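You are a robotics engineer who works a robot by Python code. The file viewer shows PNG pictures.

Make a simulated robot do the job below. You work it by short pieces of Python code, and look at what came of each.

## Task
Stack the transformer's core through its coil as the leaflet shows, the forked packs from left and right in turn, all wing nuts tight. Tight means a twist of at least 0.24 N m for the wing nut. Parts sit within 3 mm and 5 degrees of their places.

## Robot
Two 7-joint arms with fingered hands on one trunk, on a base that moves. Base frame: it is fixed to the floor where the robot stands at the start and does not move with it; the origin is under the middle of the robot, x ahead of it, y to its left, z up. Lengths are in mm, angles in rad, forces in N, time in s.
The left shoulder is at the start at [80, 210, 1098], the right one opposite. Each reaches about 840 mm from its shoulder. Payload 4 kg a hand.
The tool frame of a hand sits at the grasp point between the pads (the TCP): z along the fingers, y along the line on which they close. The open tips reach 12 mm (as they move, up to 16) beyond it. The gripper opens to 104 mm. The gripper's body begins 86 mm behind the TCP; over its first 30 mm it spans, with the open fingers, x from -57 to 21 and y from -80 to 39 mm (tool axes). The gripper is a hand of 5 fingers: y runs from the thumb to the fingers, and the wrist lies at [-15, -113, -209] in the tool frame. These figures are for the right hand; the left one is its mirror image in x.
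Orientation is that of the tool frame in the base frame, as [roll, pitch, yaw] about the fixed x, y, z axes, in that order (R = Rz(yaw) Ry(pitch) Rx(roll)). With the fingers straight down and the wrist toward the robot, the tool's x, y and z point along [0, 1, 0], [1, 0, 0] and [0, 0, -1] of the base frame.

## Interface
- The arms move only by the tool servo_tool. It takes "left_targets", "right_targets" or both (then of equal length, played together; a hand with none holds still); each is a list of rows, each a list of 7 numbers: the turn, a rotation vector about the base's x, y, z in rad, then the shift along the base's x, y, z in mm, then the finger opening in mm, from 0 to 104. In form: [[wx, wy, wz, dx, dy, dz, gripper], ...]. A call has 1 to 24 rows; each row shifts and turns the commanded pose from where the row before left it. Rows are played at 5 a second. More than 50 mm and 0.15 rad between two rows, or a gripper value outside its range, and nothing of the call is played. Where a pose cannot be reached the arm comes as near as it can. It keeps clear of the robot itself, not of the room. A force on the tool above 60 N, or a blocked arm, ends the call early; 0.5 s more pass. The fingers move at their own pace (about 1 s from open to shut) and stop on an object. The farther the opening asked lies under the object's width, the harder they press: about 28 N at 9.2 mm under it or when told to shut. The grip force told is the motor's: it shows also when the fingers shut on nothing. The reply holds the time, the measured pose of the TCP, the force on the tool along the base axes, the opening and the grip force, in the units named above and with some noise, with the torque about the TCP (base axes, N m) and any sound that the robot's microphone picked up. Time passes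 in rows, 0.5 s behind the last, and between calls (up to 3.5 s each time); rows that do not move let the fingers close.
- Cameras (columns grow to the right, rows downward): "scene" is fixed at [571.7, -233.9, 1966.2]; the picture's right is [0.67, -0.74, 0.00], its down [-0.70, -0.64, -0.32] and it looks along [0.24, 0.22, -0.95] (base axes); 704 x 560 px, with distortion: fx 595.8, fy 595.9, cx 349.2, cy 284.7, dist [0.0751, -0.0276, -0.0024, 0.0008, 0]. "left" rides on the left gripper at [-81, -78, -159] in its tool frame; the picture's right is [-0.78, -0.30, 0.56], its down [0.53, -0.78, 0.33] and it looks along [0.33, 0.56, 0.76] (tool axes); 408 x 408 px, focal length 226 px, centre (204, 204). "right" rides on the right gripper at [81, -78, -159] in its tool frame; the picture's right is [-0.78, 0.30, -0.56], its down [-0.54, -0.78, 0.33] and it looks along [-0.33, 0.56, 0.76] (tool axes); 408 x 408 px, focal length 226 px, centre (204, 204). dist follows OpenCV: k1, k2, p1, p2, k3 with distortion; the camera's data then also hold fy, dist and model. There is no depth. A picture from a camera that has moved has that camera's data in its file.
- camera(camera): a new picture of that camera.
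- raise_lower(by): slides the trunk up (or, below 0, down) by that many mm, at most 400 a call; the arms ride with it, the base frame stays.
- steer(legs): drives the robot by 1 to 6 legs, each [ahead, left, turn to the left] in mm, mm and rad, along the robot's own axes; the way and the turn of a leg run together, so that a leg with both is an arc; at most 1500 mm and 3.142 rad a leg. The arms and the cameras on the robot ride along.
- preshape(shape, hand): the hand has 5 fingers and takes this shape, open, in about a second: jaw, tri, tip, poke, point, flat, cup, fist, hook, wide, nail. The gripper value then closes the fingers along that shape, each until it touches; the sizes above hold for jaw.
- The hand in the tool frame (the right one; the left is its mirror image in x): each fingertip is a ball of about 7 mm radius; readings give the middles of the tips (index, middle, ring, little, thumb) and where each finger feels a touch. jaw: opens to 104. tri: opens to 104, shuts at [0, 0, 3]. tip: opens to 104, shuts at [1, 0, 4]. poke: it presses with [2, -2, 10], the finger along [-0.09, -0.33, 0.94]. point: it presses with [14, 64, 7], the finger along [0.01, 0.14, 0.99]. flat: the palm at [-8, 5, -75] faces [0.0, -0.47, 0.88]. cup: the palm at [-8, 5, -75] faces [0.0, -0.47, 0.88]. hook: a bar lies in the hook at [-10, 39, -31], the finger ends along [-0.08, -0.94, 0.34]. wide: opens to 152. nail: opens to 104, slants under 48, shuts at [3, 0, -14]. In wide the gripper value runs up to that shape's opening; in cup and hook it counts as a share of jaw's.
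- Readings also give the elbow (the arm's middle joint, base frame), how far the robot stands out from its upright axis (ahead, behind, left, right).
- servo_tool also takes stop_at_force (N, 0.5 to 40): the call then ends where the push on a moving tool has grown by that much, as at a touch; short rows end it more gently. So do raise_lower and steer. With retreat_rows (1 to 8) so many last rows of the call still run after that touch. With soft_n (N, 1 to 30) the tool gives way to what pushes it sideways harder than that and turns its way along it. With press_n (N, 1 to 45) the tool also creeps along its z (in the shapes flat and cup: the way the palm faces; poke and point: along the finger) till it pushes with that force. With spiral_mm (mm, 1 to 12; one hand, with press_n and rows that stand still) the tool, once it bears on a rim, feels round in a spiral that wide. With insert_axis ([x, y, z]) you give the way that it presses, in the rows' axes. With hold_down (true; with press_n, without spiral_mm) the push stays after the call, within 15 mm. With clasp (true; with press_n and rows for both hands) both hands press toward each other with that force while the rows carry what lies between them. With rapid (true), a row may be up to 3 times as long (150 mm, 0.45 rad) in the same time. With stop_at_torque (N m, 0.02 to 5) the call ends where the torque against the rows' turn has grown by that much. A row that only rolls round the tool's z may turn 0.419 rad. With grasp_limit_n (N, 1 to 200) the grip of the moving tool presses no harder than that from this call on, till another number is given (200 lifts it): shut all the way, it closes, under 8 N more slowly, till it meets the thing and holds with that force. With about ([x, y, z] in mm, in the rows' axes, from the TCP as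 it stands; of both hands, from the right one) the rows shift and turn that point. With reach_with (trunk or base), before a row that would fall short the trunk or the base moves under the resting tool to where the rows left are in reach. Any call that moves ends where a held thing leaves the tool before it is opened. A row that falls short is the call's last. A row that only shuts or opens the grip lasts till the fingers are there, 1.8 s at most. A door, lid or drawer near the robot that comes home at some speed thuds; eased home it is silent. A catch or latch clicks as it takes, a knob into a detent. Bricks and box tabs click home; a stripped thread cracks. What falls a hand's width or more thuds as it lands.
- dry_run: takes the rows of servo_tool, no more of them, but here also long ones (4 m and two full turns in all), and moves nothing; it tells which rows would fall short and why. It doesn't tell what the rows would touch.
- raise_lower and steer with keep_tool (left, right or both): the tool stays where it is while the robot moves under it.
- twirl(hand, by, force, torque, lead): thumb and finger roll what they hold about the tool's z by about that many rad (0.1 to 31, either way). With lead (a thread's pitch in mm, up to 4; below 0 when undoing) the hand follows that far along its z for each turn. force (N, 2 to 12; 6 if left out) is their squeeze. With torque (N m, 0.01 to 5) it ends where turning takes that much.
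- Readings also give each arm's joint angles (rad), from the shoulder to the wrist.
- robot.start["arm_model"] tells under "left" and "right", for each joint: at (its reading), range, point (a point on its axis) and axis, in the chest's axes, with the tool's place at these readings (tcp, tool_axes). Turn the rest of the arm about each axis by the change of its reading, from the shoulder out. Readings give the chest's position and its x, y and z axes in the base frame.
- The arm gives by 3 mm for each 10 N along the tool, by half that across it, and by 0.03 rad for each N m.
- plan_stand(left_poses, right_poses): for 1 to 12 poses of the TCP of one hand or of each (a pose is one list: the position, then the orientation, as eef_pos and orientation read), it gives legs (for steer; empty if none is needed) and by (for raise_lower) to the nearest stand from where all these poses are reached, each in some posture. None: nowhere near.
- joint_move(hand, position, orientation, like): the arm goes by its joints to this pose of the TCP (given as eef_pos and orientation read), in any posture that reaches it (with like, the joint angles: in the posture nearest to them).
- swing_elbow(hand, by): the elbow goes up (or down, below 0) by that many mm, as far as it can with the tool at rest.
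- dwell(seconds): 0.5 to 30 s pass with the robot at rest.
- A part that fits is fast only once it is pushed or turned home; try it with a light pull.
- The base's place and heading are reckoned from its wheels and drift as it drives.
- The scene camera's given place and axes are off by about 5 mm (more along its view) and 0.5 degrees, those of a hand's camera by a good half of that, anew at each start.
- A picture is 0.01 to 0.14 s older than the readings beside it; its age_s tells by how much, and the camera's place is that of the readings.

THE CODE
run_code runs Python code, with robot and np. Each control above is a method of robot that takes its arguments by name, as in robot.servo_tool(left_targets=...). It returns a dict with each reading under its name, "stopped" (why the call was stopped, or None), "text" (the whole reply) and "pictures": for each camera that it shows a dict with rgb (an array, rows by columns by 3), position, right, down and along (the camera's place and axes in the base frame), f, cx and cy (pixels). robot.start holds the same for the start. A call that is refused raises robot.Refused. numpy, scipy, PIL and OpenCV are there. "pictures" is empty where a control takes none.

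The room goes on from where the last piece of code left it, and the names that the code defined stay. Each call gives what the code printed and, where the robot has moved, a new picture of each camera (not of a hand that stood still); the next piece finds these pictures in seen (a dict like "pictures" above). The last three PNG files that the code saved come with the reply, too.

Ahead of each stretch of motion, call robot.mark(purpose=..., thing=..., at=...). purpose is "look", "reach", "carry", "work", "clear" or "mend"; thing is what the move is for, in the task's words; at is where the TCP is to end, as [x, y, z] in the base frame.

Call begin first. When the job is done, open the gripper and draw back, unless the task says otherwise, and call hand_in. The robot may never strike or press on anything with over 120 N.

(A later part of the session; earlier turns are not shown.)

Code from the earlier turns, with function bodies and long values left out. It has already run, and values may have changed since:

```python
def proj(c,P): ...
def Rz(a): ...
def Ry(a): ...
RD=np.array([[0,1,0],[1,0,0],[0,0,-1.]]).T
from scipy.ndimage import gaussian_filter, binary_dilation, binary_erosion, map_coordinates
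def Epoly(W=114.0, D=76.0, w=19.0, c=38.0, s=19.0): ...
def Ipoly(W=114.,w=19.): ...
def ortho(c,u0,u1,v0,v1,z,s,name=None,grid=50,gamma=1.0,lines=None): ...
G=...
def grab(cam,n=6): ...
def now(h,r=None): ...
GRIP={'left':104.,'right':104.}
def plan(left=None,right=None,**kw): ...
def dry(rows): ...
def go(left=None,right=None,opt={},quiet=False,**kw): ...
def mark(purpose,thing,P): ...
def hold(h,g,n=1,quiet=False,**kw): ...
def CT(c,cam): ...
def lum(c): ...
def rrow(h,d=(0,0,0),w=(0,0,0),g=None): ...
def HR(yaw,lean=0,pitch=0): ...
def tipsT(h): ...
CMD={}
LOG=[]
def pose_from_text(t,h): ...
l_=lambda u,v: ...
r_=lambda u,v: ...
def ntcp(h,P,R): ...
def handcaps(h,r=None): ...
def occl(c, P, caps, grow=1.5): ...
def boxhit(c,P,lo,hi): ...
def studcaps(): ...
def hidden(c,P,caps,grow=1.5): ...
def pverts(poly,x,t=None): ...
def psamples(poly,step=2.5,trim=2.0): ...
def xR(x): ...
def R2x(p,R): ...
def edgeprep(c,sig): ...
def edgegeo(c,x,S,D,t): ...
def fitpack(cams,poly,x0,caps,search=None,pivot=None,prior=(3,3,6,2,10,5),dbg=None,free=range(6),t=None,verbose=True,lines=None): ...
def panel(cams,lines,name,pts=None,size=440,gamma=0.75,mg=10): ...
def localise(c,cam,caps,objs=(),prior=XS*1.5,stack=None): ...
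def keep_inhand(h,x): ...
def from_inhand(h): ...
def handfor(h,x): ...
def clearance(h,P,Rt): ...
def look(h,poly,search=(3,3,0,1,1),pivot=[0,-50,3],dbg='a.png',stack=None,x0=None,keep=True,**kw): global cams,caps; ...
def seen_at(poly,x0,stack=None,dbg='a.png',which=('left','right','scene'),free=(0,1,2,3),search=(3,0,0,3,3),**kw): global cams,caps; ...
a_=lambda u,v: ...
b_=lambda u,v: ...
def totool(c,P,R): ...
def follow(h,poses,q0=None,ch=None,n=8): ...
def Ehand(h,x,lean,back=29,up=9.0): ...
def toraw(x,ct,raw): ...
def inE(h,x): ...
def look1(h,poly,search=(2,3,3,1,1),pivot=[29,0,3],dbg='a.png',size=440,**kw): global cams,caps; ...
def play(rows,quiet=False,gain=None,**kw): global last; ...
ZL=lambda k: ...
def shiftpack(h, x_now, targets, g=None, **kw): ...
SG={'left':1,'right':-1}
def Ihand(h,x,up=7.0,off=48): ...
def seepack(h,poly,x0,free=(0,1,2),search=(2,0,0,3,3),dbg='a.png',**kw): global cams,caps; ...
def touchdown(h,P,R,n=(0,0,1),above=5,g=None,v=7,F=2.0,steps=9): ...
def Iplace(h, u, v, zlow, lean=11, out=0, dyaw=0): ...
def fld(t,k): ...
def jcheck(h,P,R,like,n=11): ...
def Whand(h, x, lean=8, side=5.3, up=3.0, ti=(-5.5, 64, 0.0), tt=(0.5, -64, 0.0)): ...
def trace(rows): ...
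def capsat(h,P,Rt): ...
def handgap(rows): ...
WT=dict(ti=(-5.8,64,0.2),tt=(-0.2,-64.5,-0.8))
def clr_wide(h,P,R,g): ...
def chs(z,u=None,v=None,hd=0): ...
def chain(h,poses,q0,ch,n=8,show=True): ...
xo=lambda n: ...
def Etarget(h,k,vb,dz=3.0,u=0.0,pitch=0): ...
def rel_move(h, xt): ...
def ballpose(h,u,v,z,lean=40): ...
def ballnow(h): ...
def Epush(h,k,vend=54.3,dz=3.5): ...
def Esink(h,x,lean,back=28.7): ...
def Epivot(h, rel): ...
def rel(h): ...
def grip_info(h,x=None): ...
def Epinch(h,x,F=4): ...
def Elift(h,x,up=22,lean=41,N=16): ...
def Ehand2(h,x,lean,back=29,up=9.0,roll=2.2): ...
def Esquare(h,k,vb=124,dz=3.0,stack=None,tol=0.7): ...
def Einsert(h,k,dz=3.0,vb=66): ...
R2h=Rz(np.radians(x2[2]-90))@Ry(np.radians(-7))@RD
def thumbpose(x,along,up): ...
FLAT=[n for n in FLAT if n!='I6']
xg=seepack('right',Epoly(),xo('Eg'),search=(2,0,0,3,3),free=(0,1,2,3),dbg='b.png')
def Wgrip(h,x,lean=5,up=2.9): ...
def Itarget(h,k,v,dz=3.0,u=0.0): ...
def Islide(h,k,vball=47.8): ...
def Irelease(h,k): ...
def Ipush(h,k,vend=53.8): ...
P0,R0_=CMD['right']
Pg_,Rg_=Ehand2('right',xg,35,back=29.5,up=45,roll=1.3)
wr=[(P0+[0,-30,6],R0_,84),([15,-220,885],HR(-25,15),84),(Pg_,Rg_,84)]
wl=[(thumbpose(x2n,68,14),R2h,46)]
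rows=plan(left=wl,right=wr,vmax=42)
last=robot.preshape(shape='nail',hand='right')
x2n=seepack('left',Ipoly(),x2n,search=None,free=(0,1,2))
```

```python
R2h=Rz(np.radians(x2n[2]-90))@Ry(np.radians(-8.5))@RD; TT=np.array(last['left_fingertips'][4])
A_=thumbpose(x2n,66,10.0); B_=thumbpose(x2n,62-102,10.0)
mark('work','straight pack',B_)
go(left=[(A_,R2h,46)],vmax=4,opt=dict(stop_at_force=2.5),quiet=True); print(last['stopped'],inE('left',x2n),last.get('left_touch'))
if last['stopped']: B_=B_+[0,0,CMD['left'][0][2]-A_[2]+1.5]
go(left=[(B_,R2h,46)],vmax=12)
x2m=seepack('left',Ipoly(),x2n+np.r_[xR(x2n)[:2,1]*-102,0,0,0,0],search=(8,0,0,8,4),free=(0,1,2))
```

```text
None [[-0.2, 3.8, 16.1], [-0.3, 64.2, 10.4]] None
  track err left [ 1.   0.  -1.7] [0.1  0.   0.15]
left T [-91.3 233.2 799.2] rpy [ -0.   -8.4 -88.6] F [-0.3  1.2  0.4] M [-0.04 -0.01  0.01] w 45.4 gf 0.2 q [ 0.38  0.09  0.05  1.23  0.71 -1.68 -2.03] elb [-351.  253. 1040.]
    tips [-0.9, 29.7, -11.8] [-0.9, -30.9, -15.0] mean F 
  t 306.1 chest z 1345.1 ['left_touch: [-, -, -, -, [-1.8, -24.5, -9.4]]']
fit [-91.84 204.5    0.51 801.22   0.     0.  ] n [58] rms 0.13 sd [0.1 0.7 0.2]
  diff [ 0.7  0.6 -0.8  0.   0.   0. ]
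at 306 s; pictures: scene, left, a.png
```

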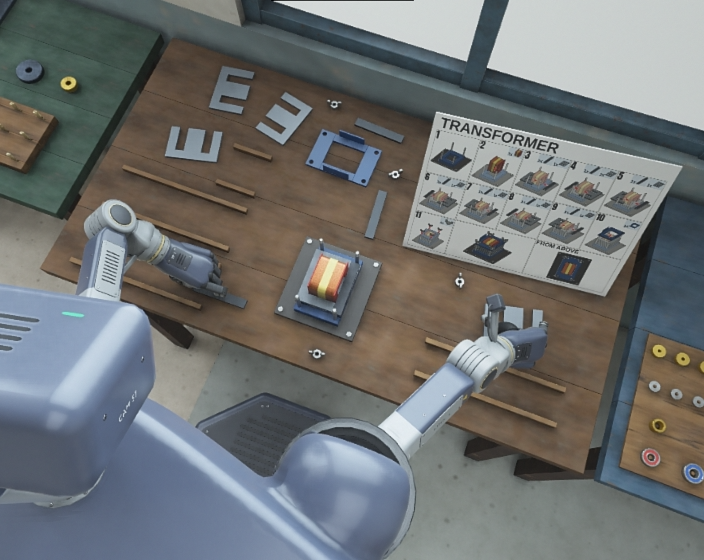

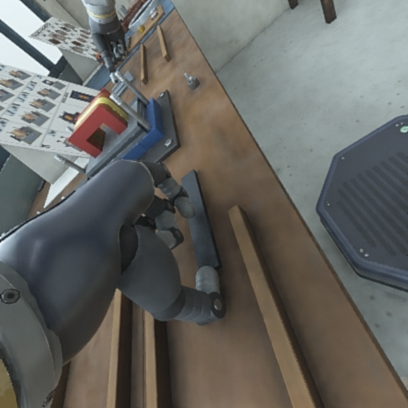

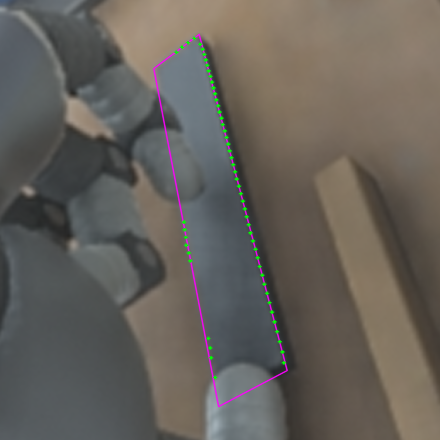

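```python
def Ipick(h,x,off=0):
    x=seepack(h,Ipoly(),x,search=(2,0,0,3,3)); P,R=Ihand(h,x,off=off)
    go(**{h:[(P+[0,0,5.5],R,28)]},vmax=8,quiet=True)
    t=np.array(inE(h,x)); d=np.clip(xR(x)@[-t[:,0].mean(),0,0],-2,2)*0.6
    play({h:[rrow(h,(d[0],d[1],-1.2))]+[rrow(h,(0,0,-1.3))]*8},stop_at_force=2.0,quiet=True)
    play({h:[rrow(h)]*2},press_n=3,quiet=True); print('down',now(h)[0].round(1)); grip_info(h,x)
    t=np.array(inE(h,x))
    if t[:,2].max()>10.5: print('too high'); return None
    hold(h,0,n=1,press_n=3,grasp_limit_n=6,quiet=True); grip_info(h,x); keep_inhand(h,x); return x
P2,R2_=Ihand('left',x2m,off=0); P0,R0_=CMD['left']
mark('reach','straight pack',P2)
go(left=[(P0+[0,5,22],R0_,44),(P2+[0,6,34],HR(-35),32),(P2+[0,0,22],R2_,28)],vmax=25,wmax=0.14,rnd=12,quiet=True)
x2p=Ipick('left',x2m)
```

```text
fit [-93.61 203.32   0.68 801.22   0.     0.  ] n [67] rms 0.06 sd [0.1 0.2 0.2]
  diff [-1.8 -1.2  0.2  0.   0.   0. ]
down [-93.6 206.2 792.9]
tips [[21.2, 1.1, 5.3], [-22.1, 0.9, 6.3]] touch [[17.0, -3.2, -1.8], None, None, None, [-22.6, 0.7, -1.2]]
tips [[14.3, -0.9, 5.2], [-17.3, -0.4, 5.6]] touch [[9.6, -1.6, 0.2], None, None, None, [-13.2, -0.4, 0.9]]
at 315 s; pictures: scene, left, a.png
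```

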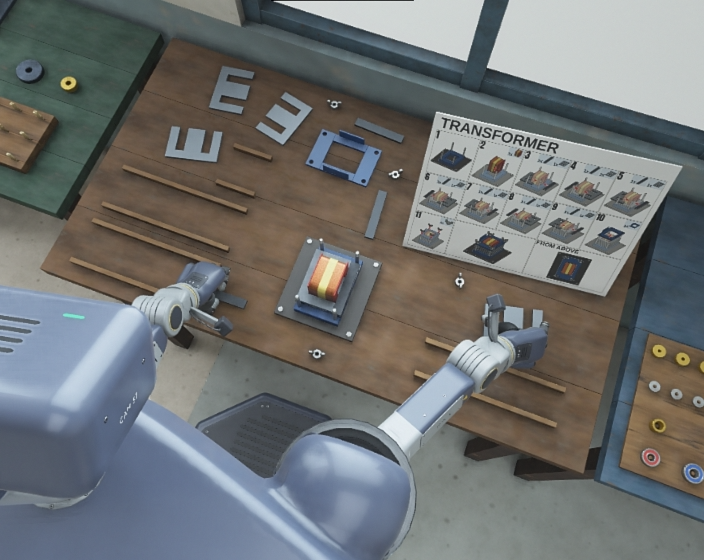

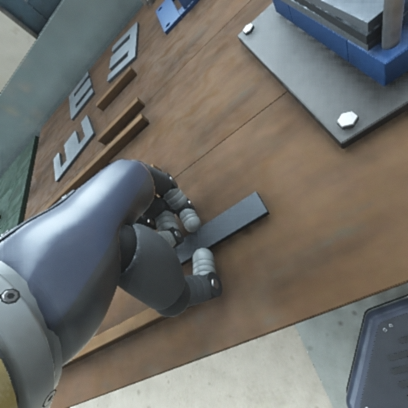

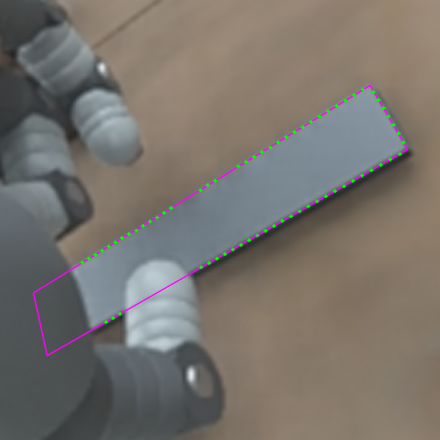

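```python
cs=CT(grab('scene',4),'scene'); ortho(cs,-150,260,200,330,813.4,2.6,'a.png',grid=20)
im=lum(cs) if False else None
us=np.arange(-60,260,0.5)
for v in (240,):
    pr=np.mean([map_coordinates(cs['rgb'].mean(2),proj(cs,np.c_[us,np.full_like(us,vv),np.full_like(us,813.4)]).T[::-1],order=1) for vv in (236,242,248)],0)
    from scipy.signal import find_peaks
    pk=find_peaks(gaussian_filter(pr,4),prominence=12)[0]; print(us[pk])
```

```text
[  3.5  37.   97.5 138.  190.  231.5]
at 317 s; pictures: a.png
```

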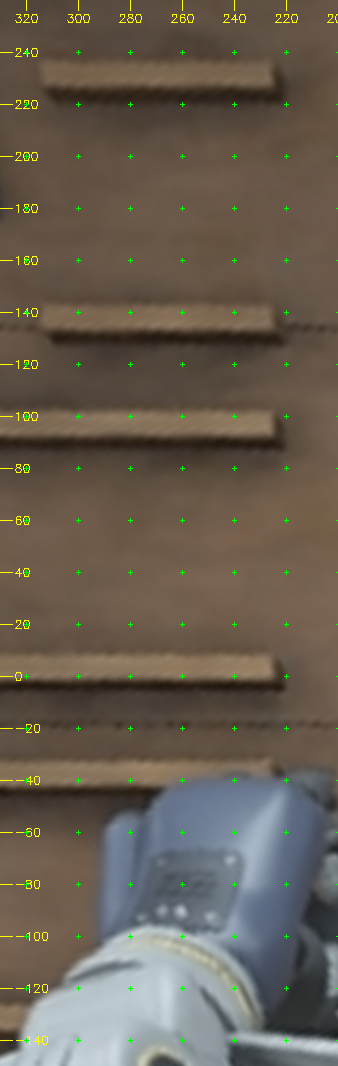

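```python
def Irest(h,xt,via=(),lift=30):
    Pt,Rt_=handfor(h,xt); P0,R0=CMD[h]; mark('carry','straight pack',Pt)
    go(**{h:[(P0+[0,0,lift],R0,0)]+[(np.array(p,float),R,0) for p,R in via]+[(Pt+[0,0,20],Rt_,0),(Pt+[0,0,5],Rt_,0)]},vmax=22,wmax=0.12,rnd=14,opt=dict(grasp_limit_n=12),quiet=True)
    if last['stopped']: print(last['stopped']); return None
    x=look1(h,Ipoly(),search=(3,3,3,1,1),pivot=[0,0,3],prior=(1.5,1.5,4,1,5,3))
    play({h:[rrow(h,(0,0,-1.2))]*8},stop_at_force=2.4,quiet=True); print(last['stopped'],from_inhand(h).round(1))
    if not last['stopped']: return None
    xr=from_inhand(h); xr[4:]=0; xr[3]=xt[3]; hold(h,28,quiet=True)
    return seepack(h,Ipoly(),xr,search=(2,0,0,3,2),free=(0,1,2))
def Wready(h,xr):
    Pw,Rw=Whand(h,xr,lean=5,up=2.7,**WT); mark('reach','straight pack',Pw); P0,R0=CMD[h]
    go(**{h:[(P0+[0,0,24],R0,30),(Pw+[0,0,28],Rw,60)]},vmax=25,wmax=0.14,rnd=10,quiet=True)
    global last
    last=robot.preshape(shape='wide',hand=h); GRIP[h]=152
    return seepack(h,Ipoly(),xr,search=(2,0,0,3,3),free=(0,1,2,3))
xr=Irest('left',np.array([-17,246,-87,813.3,0,0]))
FLAT=[n for n in FLAT if n!='I2']
if xr is not None: xr2=Wready('left',xr)
```

```text
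fit [-16.7  247.82 -84.8  818.46   2.25  -0.55] n [42] rms 0.16 sd [0.6 0.6 1.3 1.  2.7 1.6]
  was [-15.9 245.4 -86.8 818.6  -0.1   0. ]
stopped in row 3 (left hand): the force on the tool changed by as much as was asked; the commanded pose now lies on the row's line, as far along as the tool got [-18.6 248.6 -84.8 817.9   2.3  -0.5]
fit [-16.54 246.62 -85.31 813.3    0.     0.  ] n [52] rms 0.15 sd [0.3 0.1 0.3]
  diff [ 2.  -1.9 -0.5  0.   0.   0. ]
fit [-17.54 248.03 -85.09 814.58   0.     0.  ] n [87] rms 0.18 sd [0.2 0.5 0.1 1.5]
  diff [-1.   1.4  0.2  1.3  0.   0. ]
at 331 s; pictures: scene, left, a.png
```

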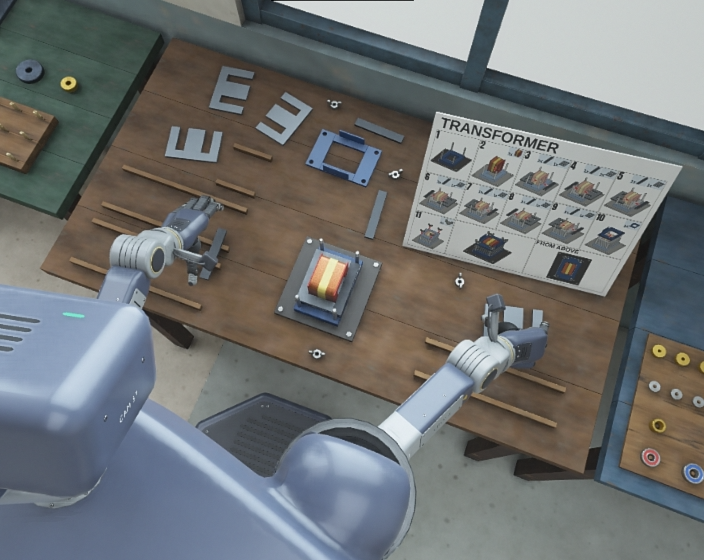

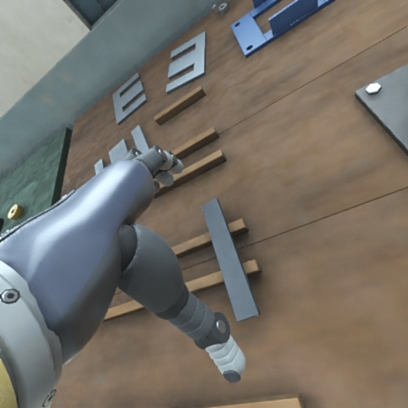

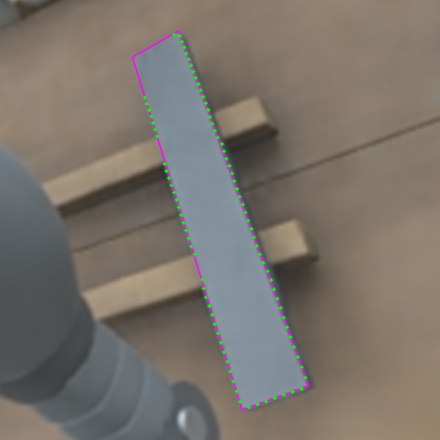

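```python
def Wgrip(h,x,lean=5,up=2.9,side=5.7):
    Pw,Rw=Whand(h,x,lean=lean,up=up,side=side,**WT)
    go(**{h:[(Pw+[0,0,9],Rw,123),(Pw,Rw,121)]},vmax=9,rnd=4,quiet=True,opt=dict(stop_at_force=4,grasp_limit_n=30))
    print(last['stopped'],inE(h,x))
    if last['stopped']: return False
    x=seepack(h,Ipoly(),x,search=None,free=(0,1,2)); t=np.array(inE(h,x)); print(t)
    d=xR(x)@[np.sign(t[:,0].mean())*side-t[:,0].mean(),0,0]; d=d*0.8 if np.linalg.norm(d)>0.6 else d*0
    play({h:[rrow(h,d,g=119)]*int(np.any(d))+[rrow(h,g=106)]*2},grasp_limit_n=11,quiet=True); grip_info(h,x)
    x=x.copy(); t=np.array(inE(h,x)); a=xR(x)[:,1]; x[:2]+=(a*(t[:,1].mean()+1.5*np.sign(t[0,1])))[:2]; keep_inhand(h,x); return True
if Wgrip('left',xr2,up=2.2):
    mark('carry','straight pack',[0,52,851]); P0,R0_=CMD['left']
    go(left=[(P0+[0,0,14],R0_,106)],vmax=7,quiet=True); print(last['stopped'])
    x=look1('left',Ipoly(),search=(1,1.5,6,2,1),pivot=[5,0,3],prior=(2,2,3,1,3,5)); grip_info('left')
```

```text
None [[-5.2, 67.7, 4.0], [-5.6, -69.2, 3.7]]
fit [-18.31 248.23 -85.1  814.58   0.     0.  ] n [91] rms 0.15 sd [0.2 0.1 0.1]
  diff [-0.8  0.2 -0.   0.   0.   0. ]
[[ -5.   68.5   4. ]
 [ -5.3 -68.4   3.7]]
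tips [[-4.4, 66.5, 1.4], [-5.5, -58.7, 0.5]] touch [[-4.4, 60.8, 5.4], None, None, None, [-4.9, -53.7, 5.0]]
None
fit [-15.14 246.89 -85.18 827.62  -0.51   2.93] n [84] rms 0.23 sd [0.4 0.6 0.3 1.  0.9 1.9]
  was [-13.  246.9 -85.1 827.5   0.    0. ]
tips [[-4.4, 61.8, 2.4], [-5.3, -63.9, -0.6]] touch [[-4.7, 55.8, 3.6], None, None, None, [-4.4, -58.1, 4.4]]
at 338 s; pictures: scene, left, a.png
```

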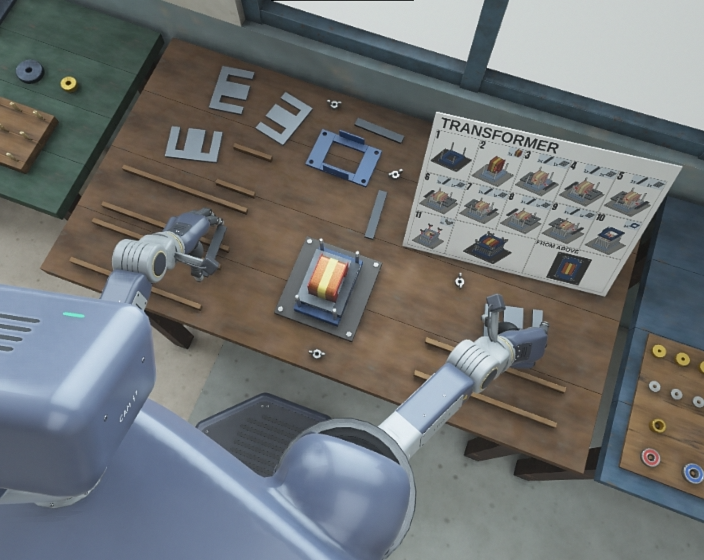

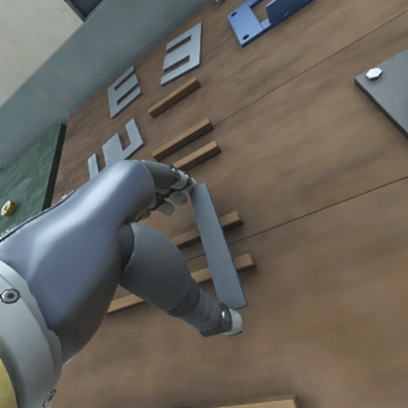

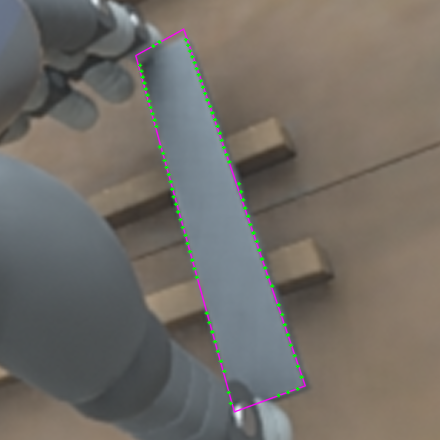

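```python
x[5]=0; x[4]*=0.5; keep_inhand('left',x)
Pa,Ra=handfor('left',Itarget('left',4,56,3.5)); P0,R0_=CMD['left']
go(left=[(P0+[2,-25,18],R0_,106),(Pa+[0,40,2],Ra,106),(Pa,Ra,106)],vmax=28,rnd=25,quiet=True); print(last['stopped'])
x=look('left',Ipoly(),search=None,free=(0,1,2),stack=18,keep=False); grip_info('left'); print(tipsT('left')[[0,4]].round(1))
Islide('left',4,vball=48.6)
x=look('left',Ipoly(),search=None,free=(0,1,2),stack=18,keep=False)
```

```text
stopped in row 2 (left hand): the held thing left the tool; the commanded pose is now the measured one
 loc left [-0.78 -0.23  1.34  0.02 -0.17  0.12] [233, 233, 111] 1 cost 14.2
 loc right [-0.49  2.4   0.39  0.13  0.05  0.05] [143] 0 cost 6.3
fit [-15.52 244.64 -85.78 829.12  -0.26   0.  ] n [50, 38] rms 0.36 sd [0.2 0.1 0.2]
  was [-15.4 248.2 -85.2 829.1  -0.3   0. ]
tips [[-4.6, 56.9, 0.1], [-4.8, -64.4, -1.1]] touch []
[[ 40.9 257.5 828.9]
 [-80.  247.6 828.3]]
du 18.2 dyaw -2.8 dv 204.0 off [0. 0. 0.]
  track err left [ 1.5 -0.2  1. ] [ 0.23  0.02 -0.04]
  track err left [-0.1 -1.2  0. ] [ 0.11  0.01 -0.02]
  track err left [ 3.3 -1.9 -1.1] [ 0.06  0.   -0.01]
left T [  4.8  56.1 828.7] rpy [-4.8 -0.3  4.2] F [ 1.5  2.7 -0.2] M [-0.01 -0.06 -0.11] w 99.5 gf 0.2 q [-0.07  0.06 -0.58  1.42 -0.4  -0.96  0.9 ] elb [-356.  259. 1041.]
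    tips [-6.4, 57.1, 3.3] [1.6, -63.5, -1.2] mean F 
  t 361.3 chest z 1344.4 ['left_touch: [[-13.9, 48.9, -13.3], -, -, -, [-5.2, -63.0, -2.0]]', "stopped in row 20 (left hand): the force on the tool changed by as much as was asked; the commanded pose now lies on the row's line, as far along as the tool got"]
[[ 62.3  53.6 826.2]
 [-58.6  53.2 829.5]]
 loc left [-0.38 -0.06  0.4   0.12 -0.    0.06] [208, 233, 81, 84] 1 cost 13.2
 loc right [-0.47  2.35  0.38  0.13  0.04  0.05] [141] 0 cost 6.2
fit [  6.97  45.71 -92.4  827.89  -0.32   0.23] n [12, 5] rms 0.37 sd [0.3 0.3 0.3]
  was [  7.5  48.4 -88.3 827.9  -0.3   0.2]
at 362 s; pictures: scene, left, a.png
```

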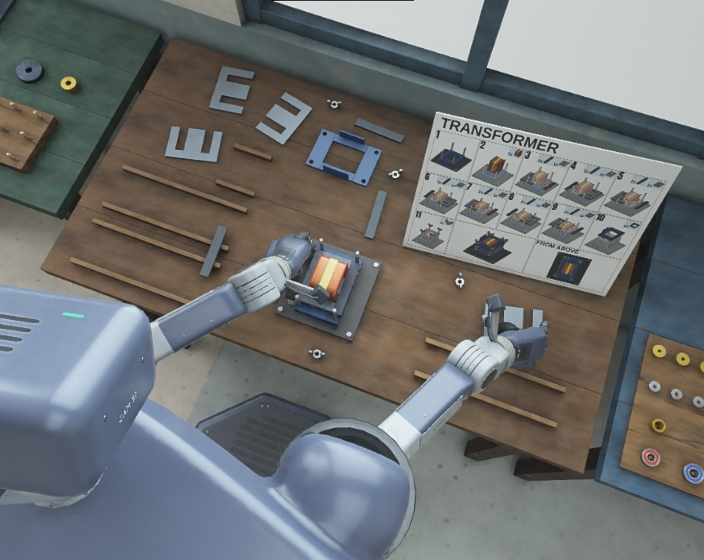

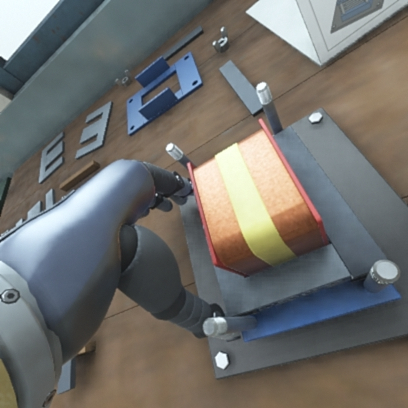

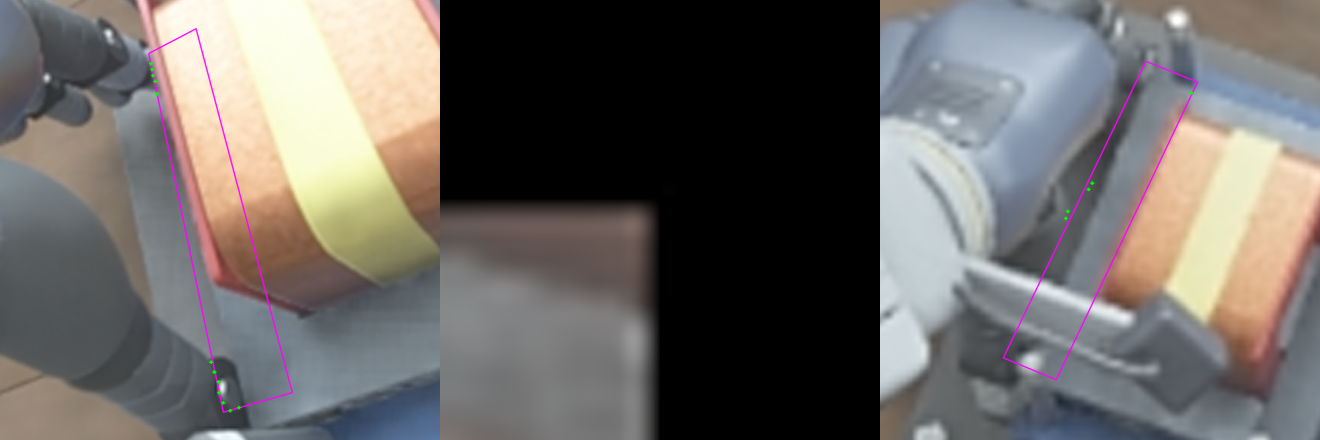

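```python
for i,(rows,kw,t) in list(enumerate(LOG)):
    for h in rows:
        if fld(t,h+'_shape')!='wide' or rows[h][-1][6]!=106: continue
        tp=eval(fld(t,h+'_fingertips'))
        print(i,h[0],fld(t,'clock'),len(rows[h]),{k[:9]:v for k,v in kw.items()},'w',fld(t,h+'_gripper_width'),'gf',fld(t,h+'_gripper_force'),tp[0],tp[1],tp[4],[l[:80] for l in t.split('\n') if 'touch' in l or 'stopped' in l or 'sound' in l])
xe3=seen_at(Epoly(),[0,47.5,-90,ZL(3),0,0],stack=18,free=(0,1,2),search=(1,0,0,2,2),which=('left','scene'),dbg='a.png')
xi3=seen_at(Ipoly(),[0,-38.5,-90,ZL(3),0,0],stack=18,free=(0,1,2),search=(1,0,0,2,2),which=('left','scene'),dbg='b.png')
xr3=seen_at(Ipoly(),[-16,246,-85,814,0,0],stack=18,free=(0,1,2),search=(4,0,0,6,6),which=('scene',),dbg='c.png')
```

```text
56 l 155.4 2 {'grasp_lim': 11} w 110.9 gf 11.6 [-6.0, 65.0, 0.2] [10.9, 58.7, 2.5] [-0.3, -59.8, 0.3] ['left_touch: [[-5.4, 60.3, -2.6], -, -, -, [0.5, -53.9, -2.8]]']
57 l 156.7 4 {} w 110.1 gf 10.8 [-6.0, 63.6, -0.2] [10.9, 58.7, 2.5] [-0.1, -60.8, 0.3] ['left_touch: [[-5.7, 58.7, -1.4], -, -, -, [0.4, -54.3, -2.1]]']
58 l 159.1 11 {} w 110.1 gf 11.4 [-5.4, 61.8, 0.3] [10.9, 58.7, 2.5] [-1.0, -61.7, 0.5] ['left_touch: [[-5.3, 57.0, -0.1], -, -, -, [-0.9, -57.9, -2.2]]']
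59 l 160.4 5 {'stop_at_f': 2.5} w 110.2 gf 10.9 [-5.4, 61.8, 0.3] [10.9, 58.7, 2.5] [-1.0, -61.7, 0.5] ['left_touch: [[-6.4, 58.5, -0.1], -, -, -, [0.0, -55.6, -2.1]]']
60 l 162.0 7 {'stop_at_f': 2.0} w 110.2 gf 11.3 [-6.3, 62.7, 1.3] [10.9, 58.7, 2.5] [-1.0, -61.7, 0.5] ['left_touch: [[-5.2, 57.9, 0.0], -, -, -, [0.4, -56.2, -1.5]]', 'stopped in row 5 (left hand): the force on the tool changed by as much as was as']
121 r 283.9 2 {'grasp_lim': 11} w 112.3 gf 11.0 [6.3, 63.6, 0.8] [-10.9, 58.8, 2.0] [0.3, -62.0, -0.2] ['right_touch: [[6.0, 57.4, -5.4], -, -, -, [0.7, -55.4, -4.7]]']
122 r 284.9 4 {} w 111.9 gf 11.3 [6.3, 63.6, 0.8] [-10.9, 58.8, 2.0] [0.2, -61.7, -0.3] ['right_touch: [[6.7, 57.6, -4.0], -, -, -, [0.1, -55.0, -3.3]]']
123 r 288.7 14 {} w 112.9 gf 10.7 [6.5, 62.6, 0.6] [-10.9, 58.8, 2.0] [1.6, -62.8, -0.3] ['right_touch: [[6.0, 56.6, -3.4], -, -, -, [1.1, -58.3, -3.4]]']
124 r 290.3 7 {'stop_at_f': 2.8} w 111.5 gf 10.7 [6.5, 62.6, 0.6] [-10.9, 58.8, 2.0] [0.0, -63.0, -0.1] ['right_touch: [[6.4, 56.5, -2.8], -, -, -, [0.1, -56.3, -4.7]]']
125 r 291.8 4 {'stop_at_f': 2.2} w 111.5 gf 10.9 [6.5, 62.6, 0.6] [-10.9, 58.8, 2.0] [-0.9, -62.7, -0.1] ['right_touch: [[5.7, 56.6, -3.7], -, -, -, [-0.6, -57.5, -3.7]]', 'stopped in row 4 (right hand): the force on the tool changed by as much as was a']
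143 l 336.3 2 {'grasp_lim': 11} w 106.8 gf 5.4 [-6.3, 65.4, 0.4] [10.6, 58.3, 3.5] [0.1, -59.6, 0.1] ['left_touch: [[-6.4, 59.8, -3.6], -, -, -, [-1.1, -54.6, -4.3]]']
144 l 337.7 4 {} w 110.3 gf 6.5 [-6.3, 64.0, -0.4] [11.2, 59.0, 2.8] [0.2, -61.5, 0.2] ['left_touch: [[-5.9, 58.1, -1.7], -, -, -, [-1.6, -55.7, -4.5]]']
145 l 340.5 9 {} w 103.4 gf 0.1 [-5.6, 59.1, 1.8] [11.1, 60.0, 2.9] [-0.1, -62.1, 1.3] ['stopped in row 2 (left hand): the held thing left the tool; the commanded pose i']
146 l 347.1 87 {'stop_at_f': 2.8} w 101.5 gf 0.0 [-5.6, 59.1, 1.8] [11.1, 60.0, 2.9] [0.2, -59.9, 1.5] []
147 l 351.9 87 {'stop_at_f': 2.8} w 101.5 gf 0.1 [-5.6, 59.1, 1.8] [11.1, 60.0, 2.9] [0.2, -59.9, 1.5] []
148 l 356.7 87 {'stop_at_f': 2.8} w 101.5 gf 0.0 [-5.6, 59.1, 1.8] [11.1, 60.0, 2.9] [0.2, -59.9, 1.5] []
149 l 361.3 87 {'stop_at_f': 2.8} w 99.5 gf 0.2 [-6.4, 57.1, 3.3] [11.1, 60.0, 2.9] [1.6, -63.5, -1.2] ['left_touch: [[-13.9, 48.9, -13.3], -, -, -, [-5.2, -63.0, -2.0]]', 'stopped in row 20 (left hand): the force on the tool changed by as much as was a']
 loc left [ 0.12 -0.17  1.2   0.07 -0.17  0.04] [206, 232, 84, 83] 1 cost 15.7
fit [  0.24  46.79 -89.59 839.13   0.     0.  ] n [47, 92] rms 0.23 sd [0.2 0.1 0.2]
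 loc left [ 0.11 -0.17  1.16  0.06 -0.17  0.05] [202, 233, 79, 83] 1 cost 14.6
fit [ -0.21 -38.84 -89.69 839.13   0.     0.  ] n [41, 89] rms 0.22 sd [0.3 0.1 0.2]
fit [-13.84 249.   -85.53 814.     0.     0.  ] n [103] rms 0.19 sd [0.5 0.2 0.3]
at 368 s; pictures: a.png, b.png, c.png
```

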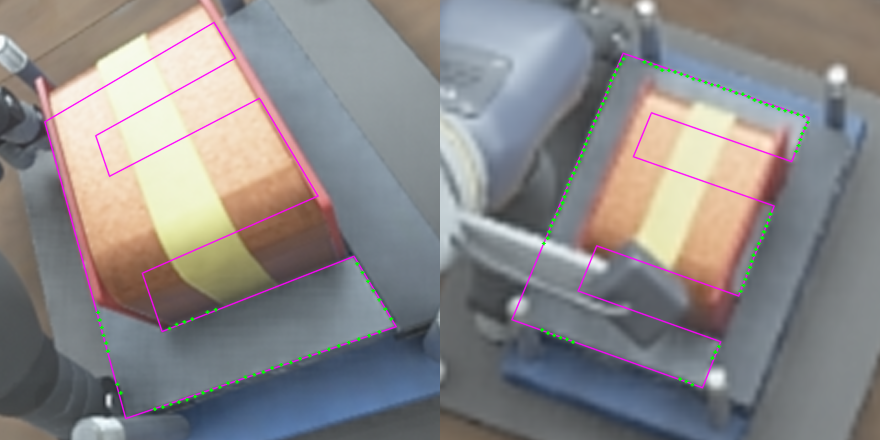

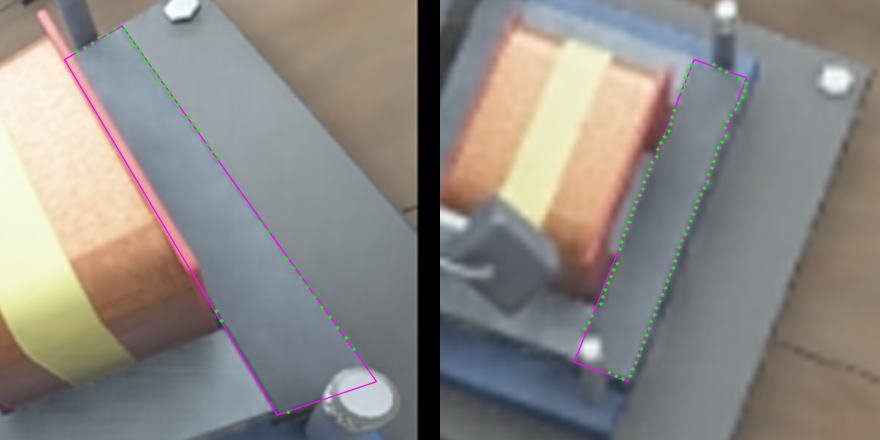

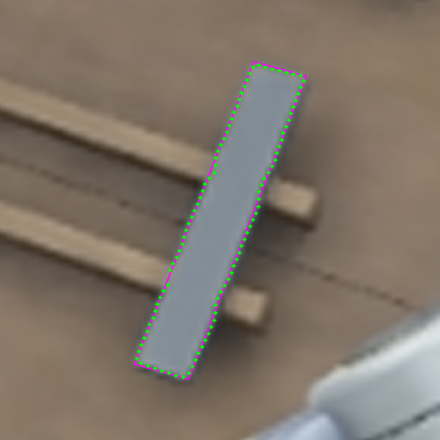

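```python
_play=play
def play(rows,lost_ok=False,**kw):
    r=_play(rows,**kw)
    if r['stopped'] and 'held thing' in r['stopped'] and not lost_ok: raise RuntimeError(r['stopped'])
    return r
WG=98
def Wgrip(h,x,lean=5,up=2.9,side=5.7,N=13):
    Pw,Rw=Whand(h,x,lean=lean,up=up,side=side,**WT)
    go(**{h:[(Pw+[0,0,9],Rw,123),(Pw,Rw,121)]},vmax=9,rnd=4,quiet=True,opt=dict(stop_at_force=4,grasp_limit_n=30))
    assert not last['stopped'],last['stopped']
    x=seepack(h,Ipoly(),x,search=None,free=(0,1,2)); t=np.array(inE(h,x)); print(t)
    d=xR(x)@[np.sign(t[:,0].mean())*side-t[:,0].mean(),0,0]; d=d*0.8 if np.linalg.norm(d)>0.6 else d*0
    if np.any(d): play({h:[rrow(h,d)]},quiet=True)
    play({h:[rrow(h,g=WG)]*2},grasp_limit_n=N,quiet=True); grip_info(h,x); print('w',last[h+'_gripper_width'],'gf',last[h+'_gripper_force'])
    x=x.copy(); t=np.array(inE(h,x)); a=xR(x)[:,1]; x[:2]+=(a*(t[:,1].mean()+1.5*np.sign(t[0,1])))[:2]; keep_inhand(h,x)
    return last[h+'_gripper_force']>9.5
Pw,Rw=Whand('left',xr3,lean=5,up=2.7,**WT); P0,R0_=CMD['left']; mark('mend','straight pack',Pw)
go(left=[(P0+[0,30,8],R0_,110),(Pw+[3,-50,34],Rw,124),(Pw+[0,0,24],Rw,124)],vmax=32,rnd=25,quiet=True,opt=dict(lost_ok=True,grasp_limit_n=30)); print(last['stopped'])
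xr3=seepack('left',Ipoly(),xr3,search=(2,0,0,3,3),free=(0,1,2))
ok=Wgrip('left',xr3,up=2.6); print(ok)
```

```text
None
fit [-13.76 249.46 -85.6  814.     0.     0.  ] n [84] rms 0.17 sd [0.2 0.1 0.1]
  diff [ 0.1  0.5 -0.1  0.   0.   0. ]
fit [-12.52 250.79 -85.66 814.     0.     0.  ] n [94] rms 0.2 sd [0.1 0.1 0.1]
  diff [ 1.2  1.3 -0.1  0.   0.   0. ]
[[ -4.9  66.2   6.5]
 [ -4.2 -70.    6.3]]
tips [[-4.5, 60.1, 6.2], [-3.8, -65.0, 4.3]] touch [[-4.7, 55.9, 6.8], None, None, None, [-4.0, -58.0, 7.1]]
w 109.2 gf 13.0
True
at 374 s; pictures: scene, left, a.png
```

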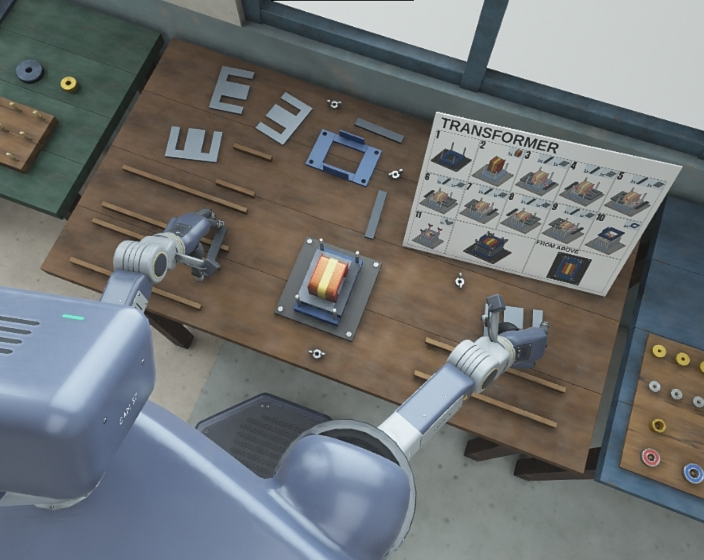

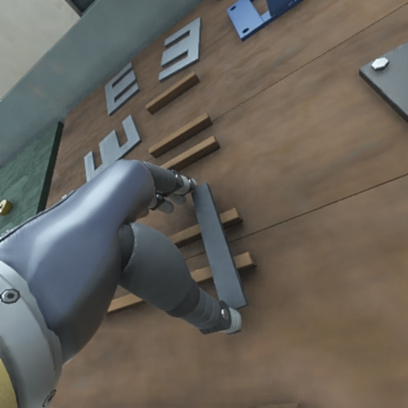

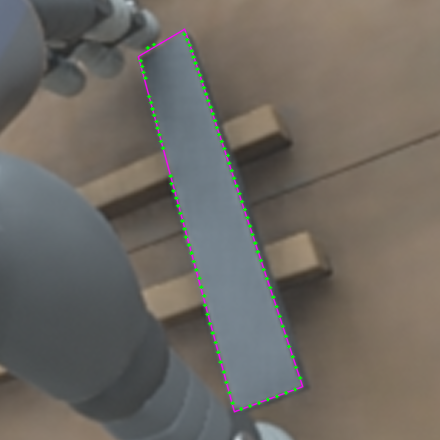

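```python
mark('carry','straight pack',[0,52,851]); P0,R0_=CMD['left']
go(left=[(P0+[0,0,14],R0_,WG)],vmax=7)
x=look1('left',Ipoly(),search=(1,1.5,6,2,1),pivot=[5,0,3],prior=(2,2,3,1.5,3,5)); grip_info('left')
```

```text
left T [-14.9 257.7 823.3] rpy [-4.9 -0.2  7.3] F [-1.1 -0.2 -0.4] M [ 0.01 -0.02 -0.01] w 96.0 gf 0.0 q [ 0.22 -0.18 -0.08  1.62  0.09 -0.78 -0.04] elb [-431.  232. 1052.]
    tips [-6.5, 56.0, 3.2] [-0.2, -57.8, 2.0] mean F 
  t 375.2 chest z 1343.7 ['stopped in row 4 (left hand): the held thing left the tool; the commanded pose is now the measured one']
Traceback (most recent call last):
  File "code159", line 2, in <module>
    go(left=[(P0+[0,0,14],R0_,WG)],vmax=7)
    ~~^^^^^^^^^^^^^^^^^^^^^^^^^^^^^^^^^^^^
  File "code16", line 71, in go
    def go(left=None,right=None,opt={},quiet=False,**kw): return play(plan(left,right,**kw),quiet=quiet,**opt)
                                                                 ~~~~^^^^^^^^^^^^^^^^^^^^^^^^^^^^^^^^^^^^^^^^^
  File "code158", line 4, in play
    if r['stopped'] and 'held thing' in r['stopped'] and not lost_ok: raise RuntimeError(r['stopped'])
                                                                      ^^^^^^^^^^^^^^^^^^^^^^^^^^^^^^^^
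RuntimeError: stopped in row 4 (left hand): the held thing left the tool; the commanded pose is now the measured one
at 375 s; pictures: scene, left
```

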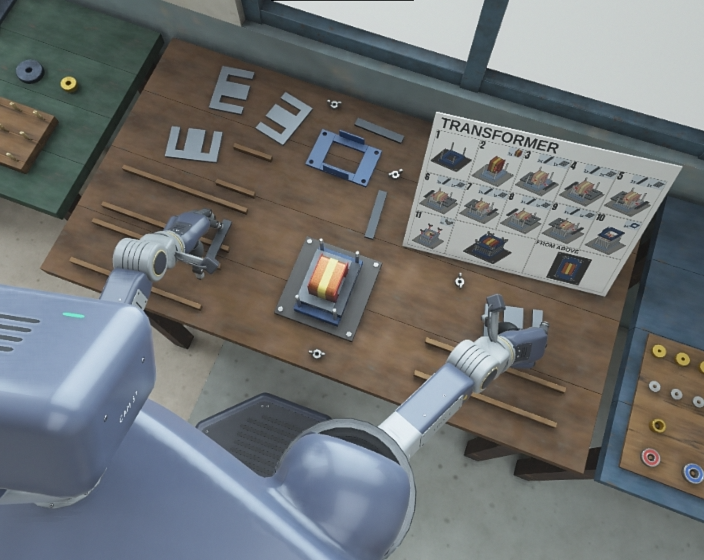

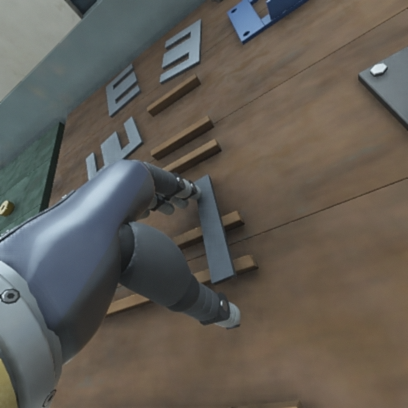

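```python
caps=handcaps('left')+handcaps('right')+studcaps(); cams=[CT(grab('left',4),'left'),CT(grab('scene',4),'scene')]
xr4=fitpack(cams,Ipoly(),np.array([8,249,-85,814,0,0]),caps,search=(3,12,0,12,4),pivot=[0,0,0],free=range(6),dbg='a.png',prior=(4,4,6,3,10,5)); grip_info('left',xr4)
print(pverts(Ipoly(),xr4,6)[0].round(1))
```

```text
fit [  4.92 249.35 -85.68 817.68 -11.7   -0.66] n [84, 54] rms 0.24 sd [0.8 0.9 0.6 1.8 0.7 1.6]
tips [[-6.0, 35.7, 10.7], [-6.5, -76.0, -12.1]] touch []
[[-50.3 254.9 835. ]
 [-48.8 236.  835.2]
 [ 62.5 244.1 812.1]
 [ 61.1 263.1 811.9]]
at 377 s; pictures: a.png
```

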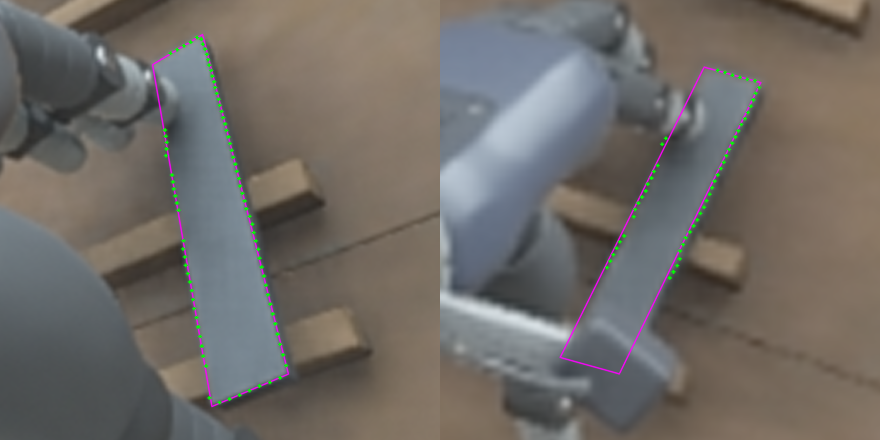

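```python
P0,R0_=CMD['left']; mark('mend','straight pack',P0+[12,0,16])
go(left=[(P0+[0,0,10],R0_,98),(P0+[12,0,18],R0_,126)],vmax=8,rnd=5,quiet=True,opt=dict(lost_ok=True,grasp_limit_n=30))
caps=handcaps('left')+handcaps('right')+studcaps(); cams=[CT(grab('left',4),'left'),CT(grab('scene',4),'scene')]
xr4=fitpack(cams,Ipoly(),np.array([6,249,-85.7,814,-5,0]),caps,search=(2,9,0,6,3),pivot=[0,0,0],free=range(6),dbg='a.png',prior=(4,4,6,3,10,5)); grip_info('left',xr4)
print(pverts(Ipoly(),xr4,6)[0].round(1))
```

```text
fit [  6.55 249.64 -85.79 815.73  -0.76  -0.56] n [94, 35] rms 0.15 sd [0.7 1.  0.6 2.3 1.6 2.2]
tips [[-6.7, 58.9, 29.2], [-4.1, -79.1, 29.2]] touch []
[[-50.9 255.  822.4]
 [-49.5 236.1 822.6]
 [ 64.2 244.4 821.1]
 [ 62.8 263.4 820.9]]
at 379 s; pictures: scene, left, a.png
```

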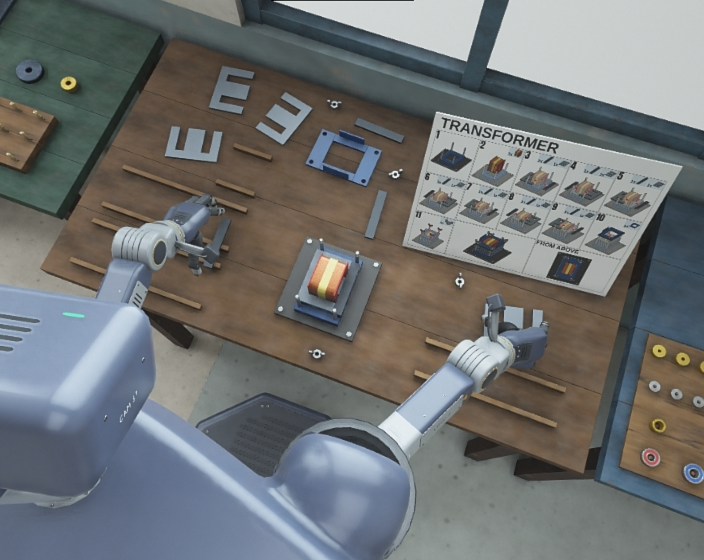

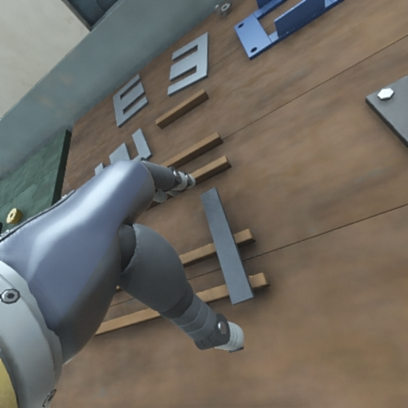

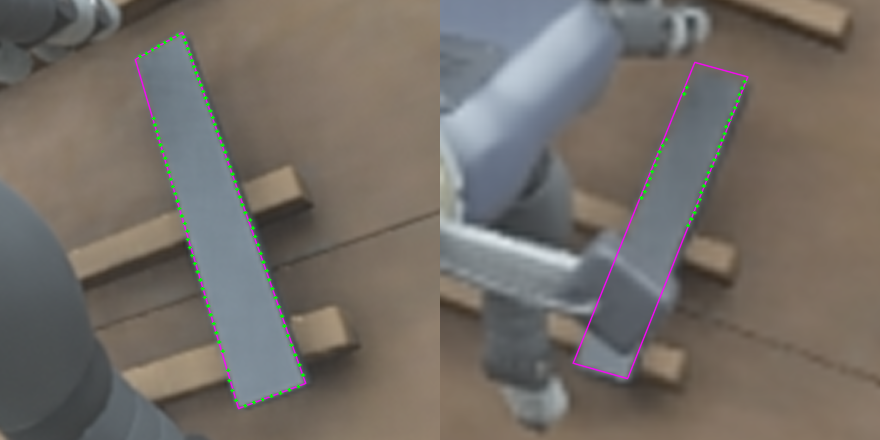

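```python
xr4[4:]=0; xr4[3]=814
xa_=seepack('left',Ipoly(),xr4,search=None,free=(0,1,2,3),prior=(3,3,6,1.5,10,5))
xs_=xa_.copy(); xs_[0]-=1.5
Pw,Rw=Whand('left',xs_,lean=4,up=0.5,side=5.7,**WT)
go(left=[(Pw+[0,0,14],Rw,125),(Pw,Rw,123)],vmax=8,rnd=4,quiet=True,opt=dict(stop_at_force=3.5)); print(last['stopped'],last.get('left_touch'))
xa_=seepack('left',Ipoly(),xa_,search=None,free=(0,1,2,3),prior=(3,3,6,1.5,10,5)); print(inE('left',xa_),tipsT('left')[:,2].round(1))
```

```text
fit [  6.82 250.04 -86.06 814.74   0.     0.  ] n [92] rms 0.17 sd [0.2 0.2 0.2 0.7]
  diff [ 0.3  0.4 -0.3  0.7  0.   0. ]
None None
fit [  7.11 251.39 -86.33 814.23   0.     0.  ] n [96] rms 0.15 sd [0.2 0.2 0.1 0.5]
  diff [ 0.3  1.4 -0.3 -0.5  0.   0. ]
[[-4.8, 67.3, 3.2], [-4.1, -70.4, 3.5]] [817.4 816.7 819.4 838.7 817.7]
at 384 s; pictures: scene, left, a.png
```

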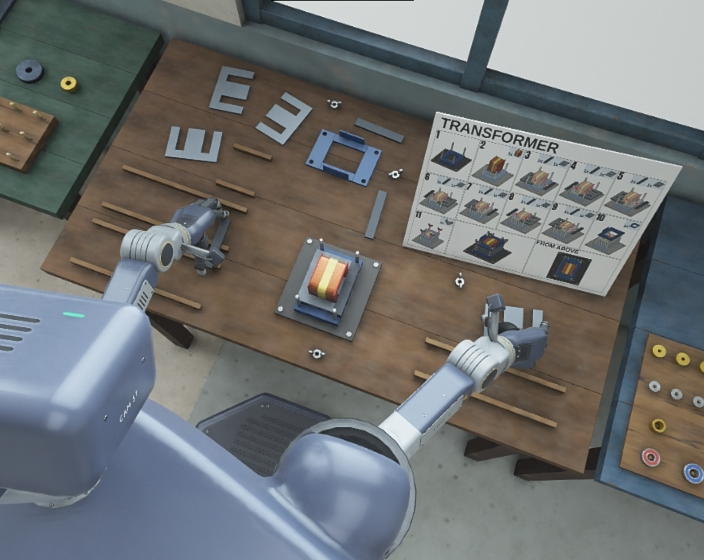

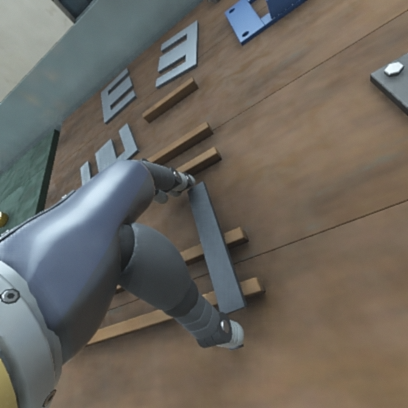

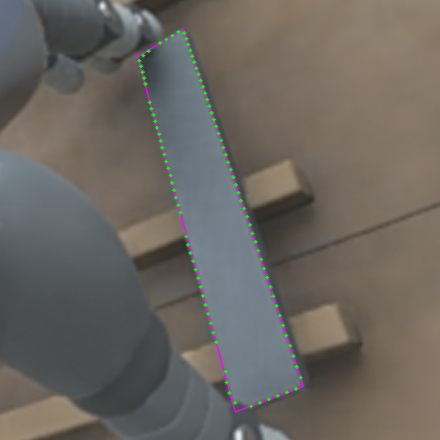

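```python
play({'left':[rrow('left',(0,0.9,-1.6))]},quiet=True)
play({'left':[rrow('left',g=WG)]*2},grasp_limit_n=12,quiet=True); grip_info('left',xa_); print('w',last['left_gripper_width'],'gf',last['left_gripper_force'])
x=xa_.copy(); t=np.array(inE('left',x)); x[:2]+=(xR(x)[:,1]*(t[:,1].mean()+1.5*np.sign(t[0,1])))[:2]; keep_inhand('left',x)
assert last['left_gripper_force']>9.5
mark('carry','straight pack',[0,52,851]); P0,R0_=CMD['left']
go(left=[(P0+[0,0,14],R0_,WG)],vmax=7)
x=look1('left',Ipoly(),search=(1,1.5,6,2,1),pivot=[5,0,3],prior=(2,2,3,1.5,3,5)); grip_info('left')
```

```text
tips [[-4.8, 61.2, -0.3], [-6.5, -63.7, -0.7]] touch [[-4.6, 55.6, 4.1], None, None, None, [-6.2, -58.9, 5.0]]
w 111.3 gf 12.2
left T [  5.6 259.5 825.5] rpy [-4.3 -0.4  6.1] F [ 1.  -0.9  0.3] M [ 0.01 -0.   -0.03] w 94.0 gf 0.0 q [ 0.21 -0.12 -0.09  1.57  0.09 -0.8  -0.04] elb [-409.  239. 1046.]
    tips [-6.2, 56.4, 4.4] [-0.3, -55.5, 2.7] mean F 
  t 388.8 chest z 1343.7 ['stopped in row 4 (left hand): the held thing left the tool; the commanded pose is now the measured one']
Traceback (most recent call last):
  File "code163", line 6, in <module>
    go(left=[(P0+[0,0,14],R0_,WG)],vmax=7)
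    ~~^^^^^^^^^^^^^^^^^^^^^^^^^^^^^^^^^^^^
  File "code16", line 71, in go
    def go(left=None,right=None,opt={},quiet=False,**kw): return play(plan(left,right,**kw),quiet=quiet,**opt)
                                                                 ~~~~^^^^^^^^^^^^^^^^^^^^^^^^^^^^^^^^^^^^^^^^^
  File "code158", line 4, in play
    if r['stopped'] and 'held thing' in r['stopped'] and not lost_ok: raise RuntimeError(r['stopped'])
                                                                      ^^^^^^^^^^^^^^^^^^^^^^^^^^^^^^^^
RuntimeError: stopped in row 4 (left hand): the held thing left the tool; the commanded pose is now the measured one
at 389 s; pictures: scene, left
```

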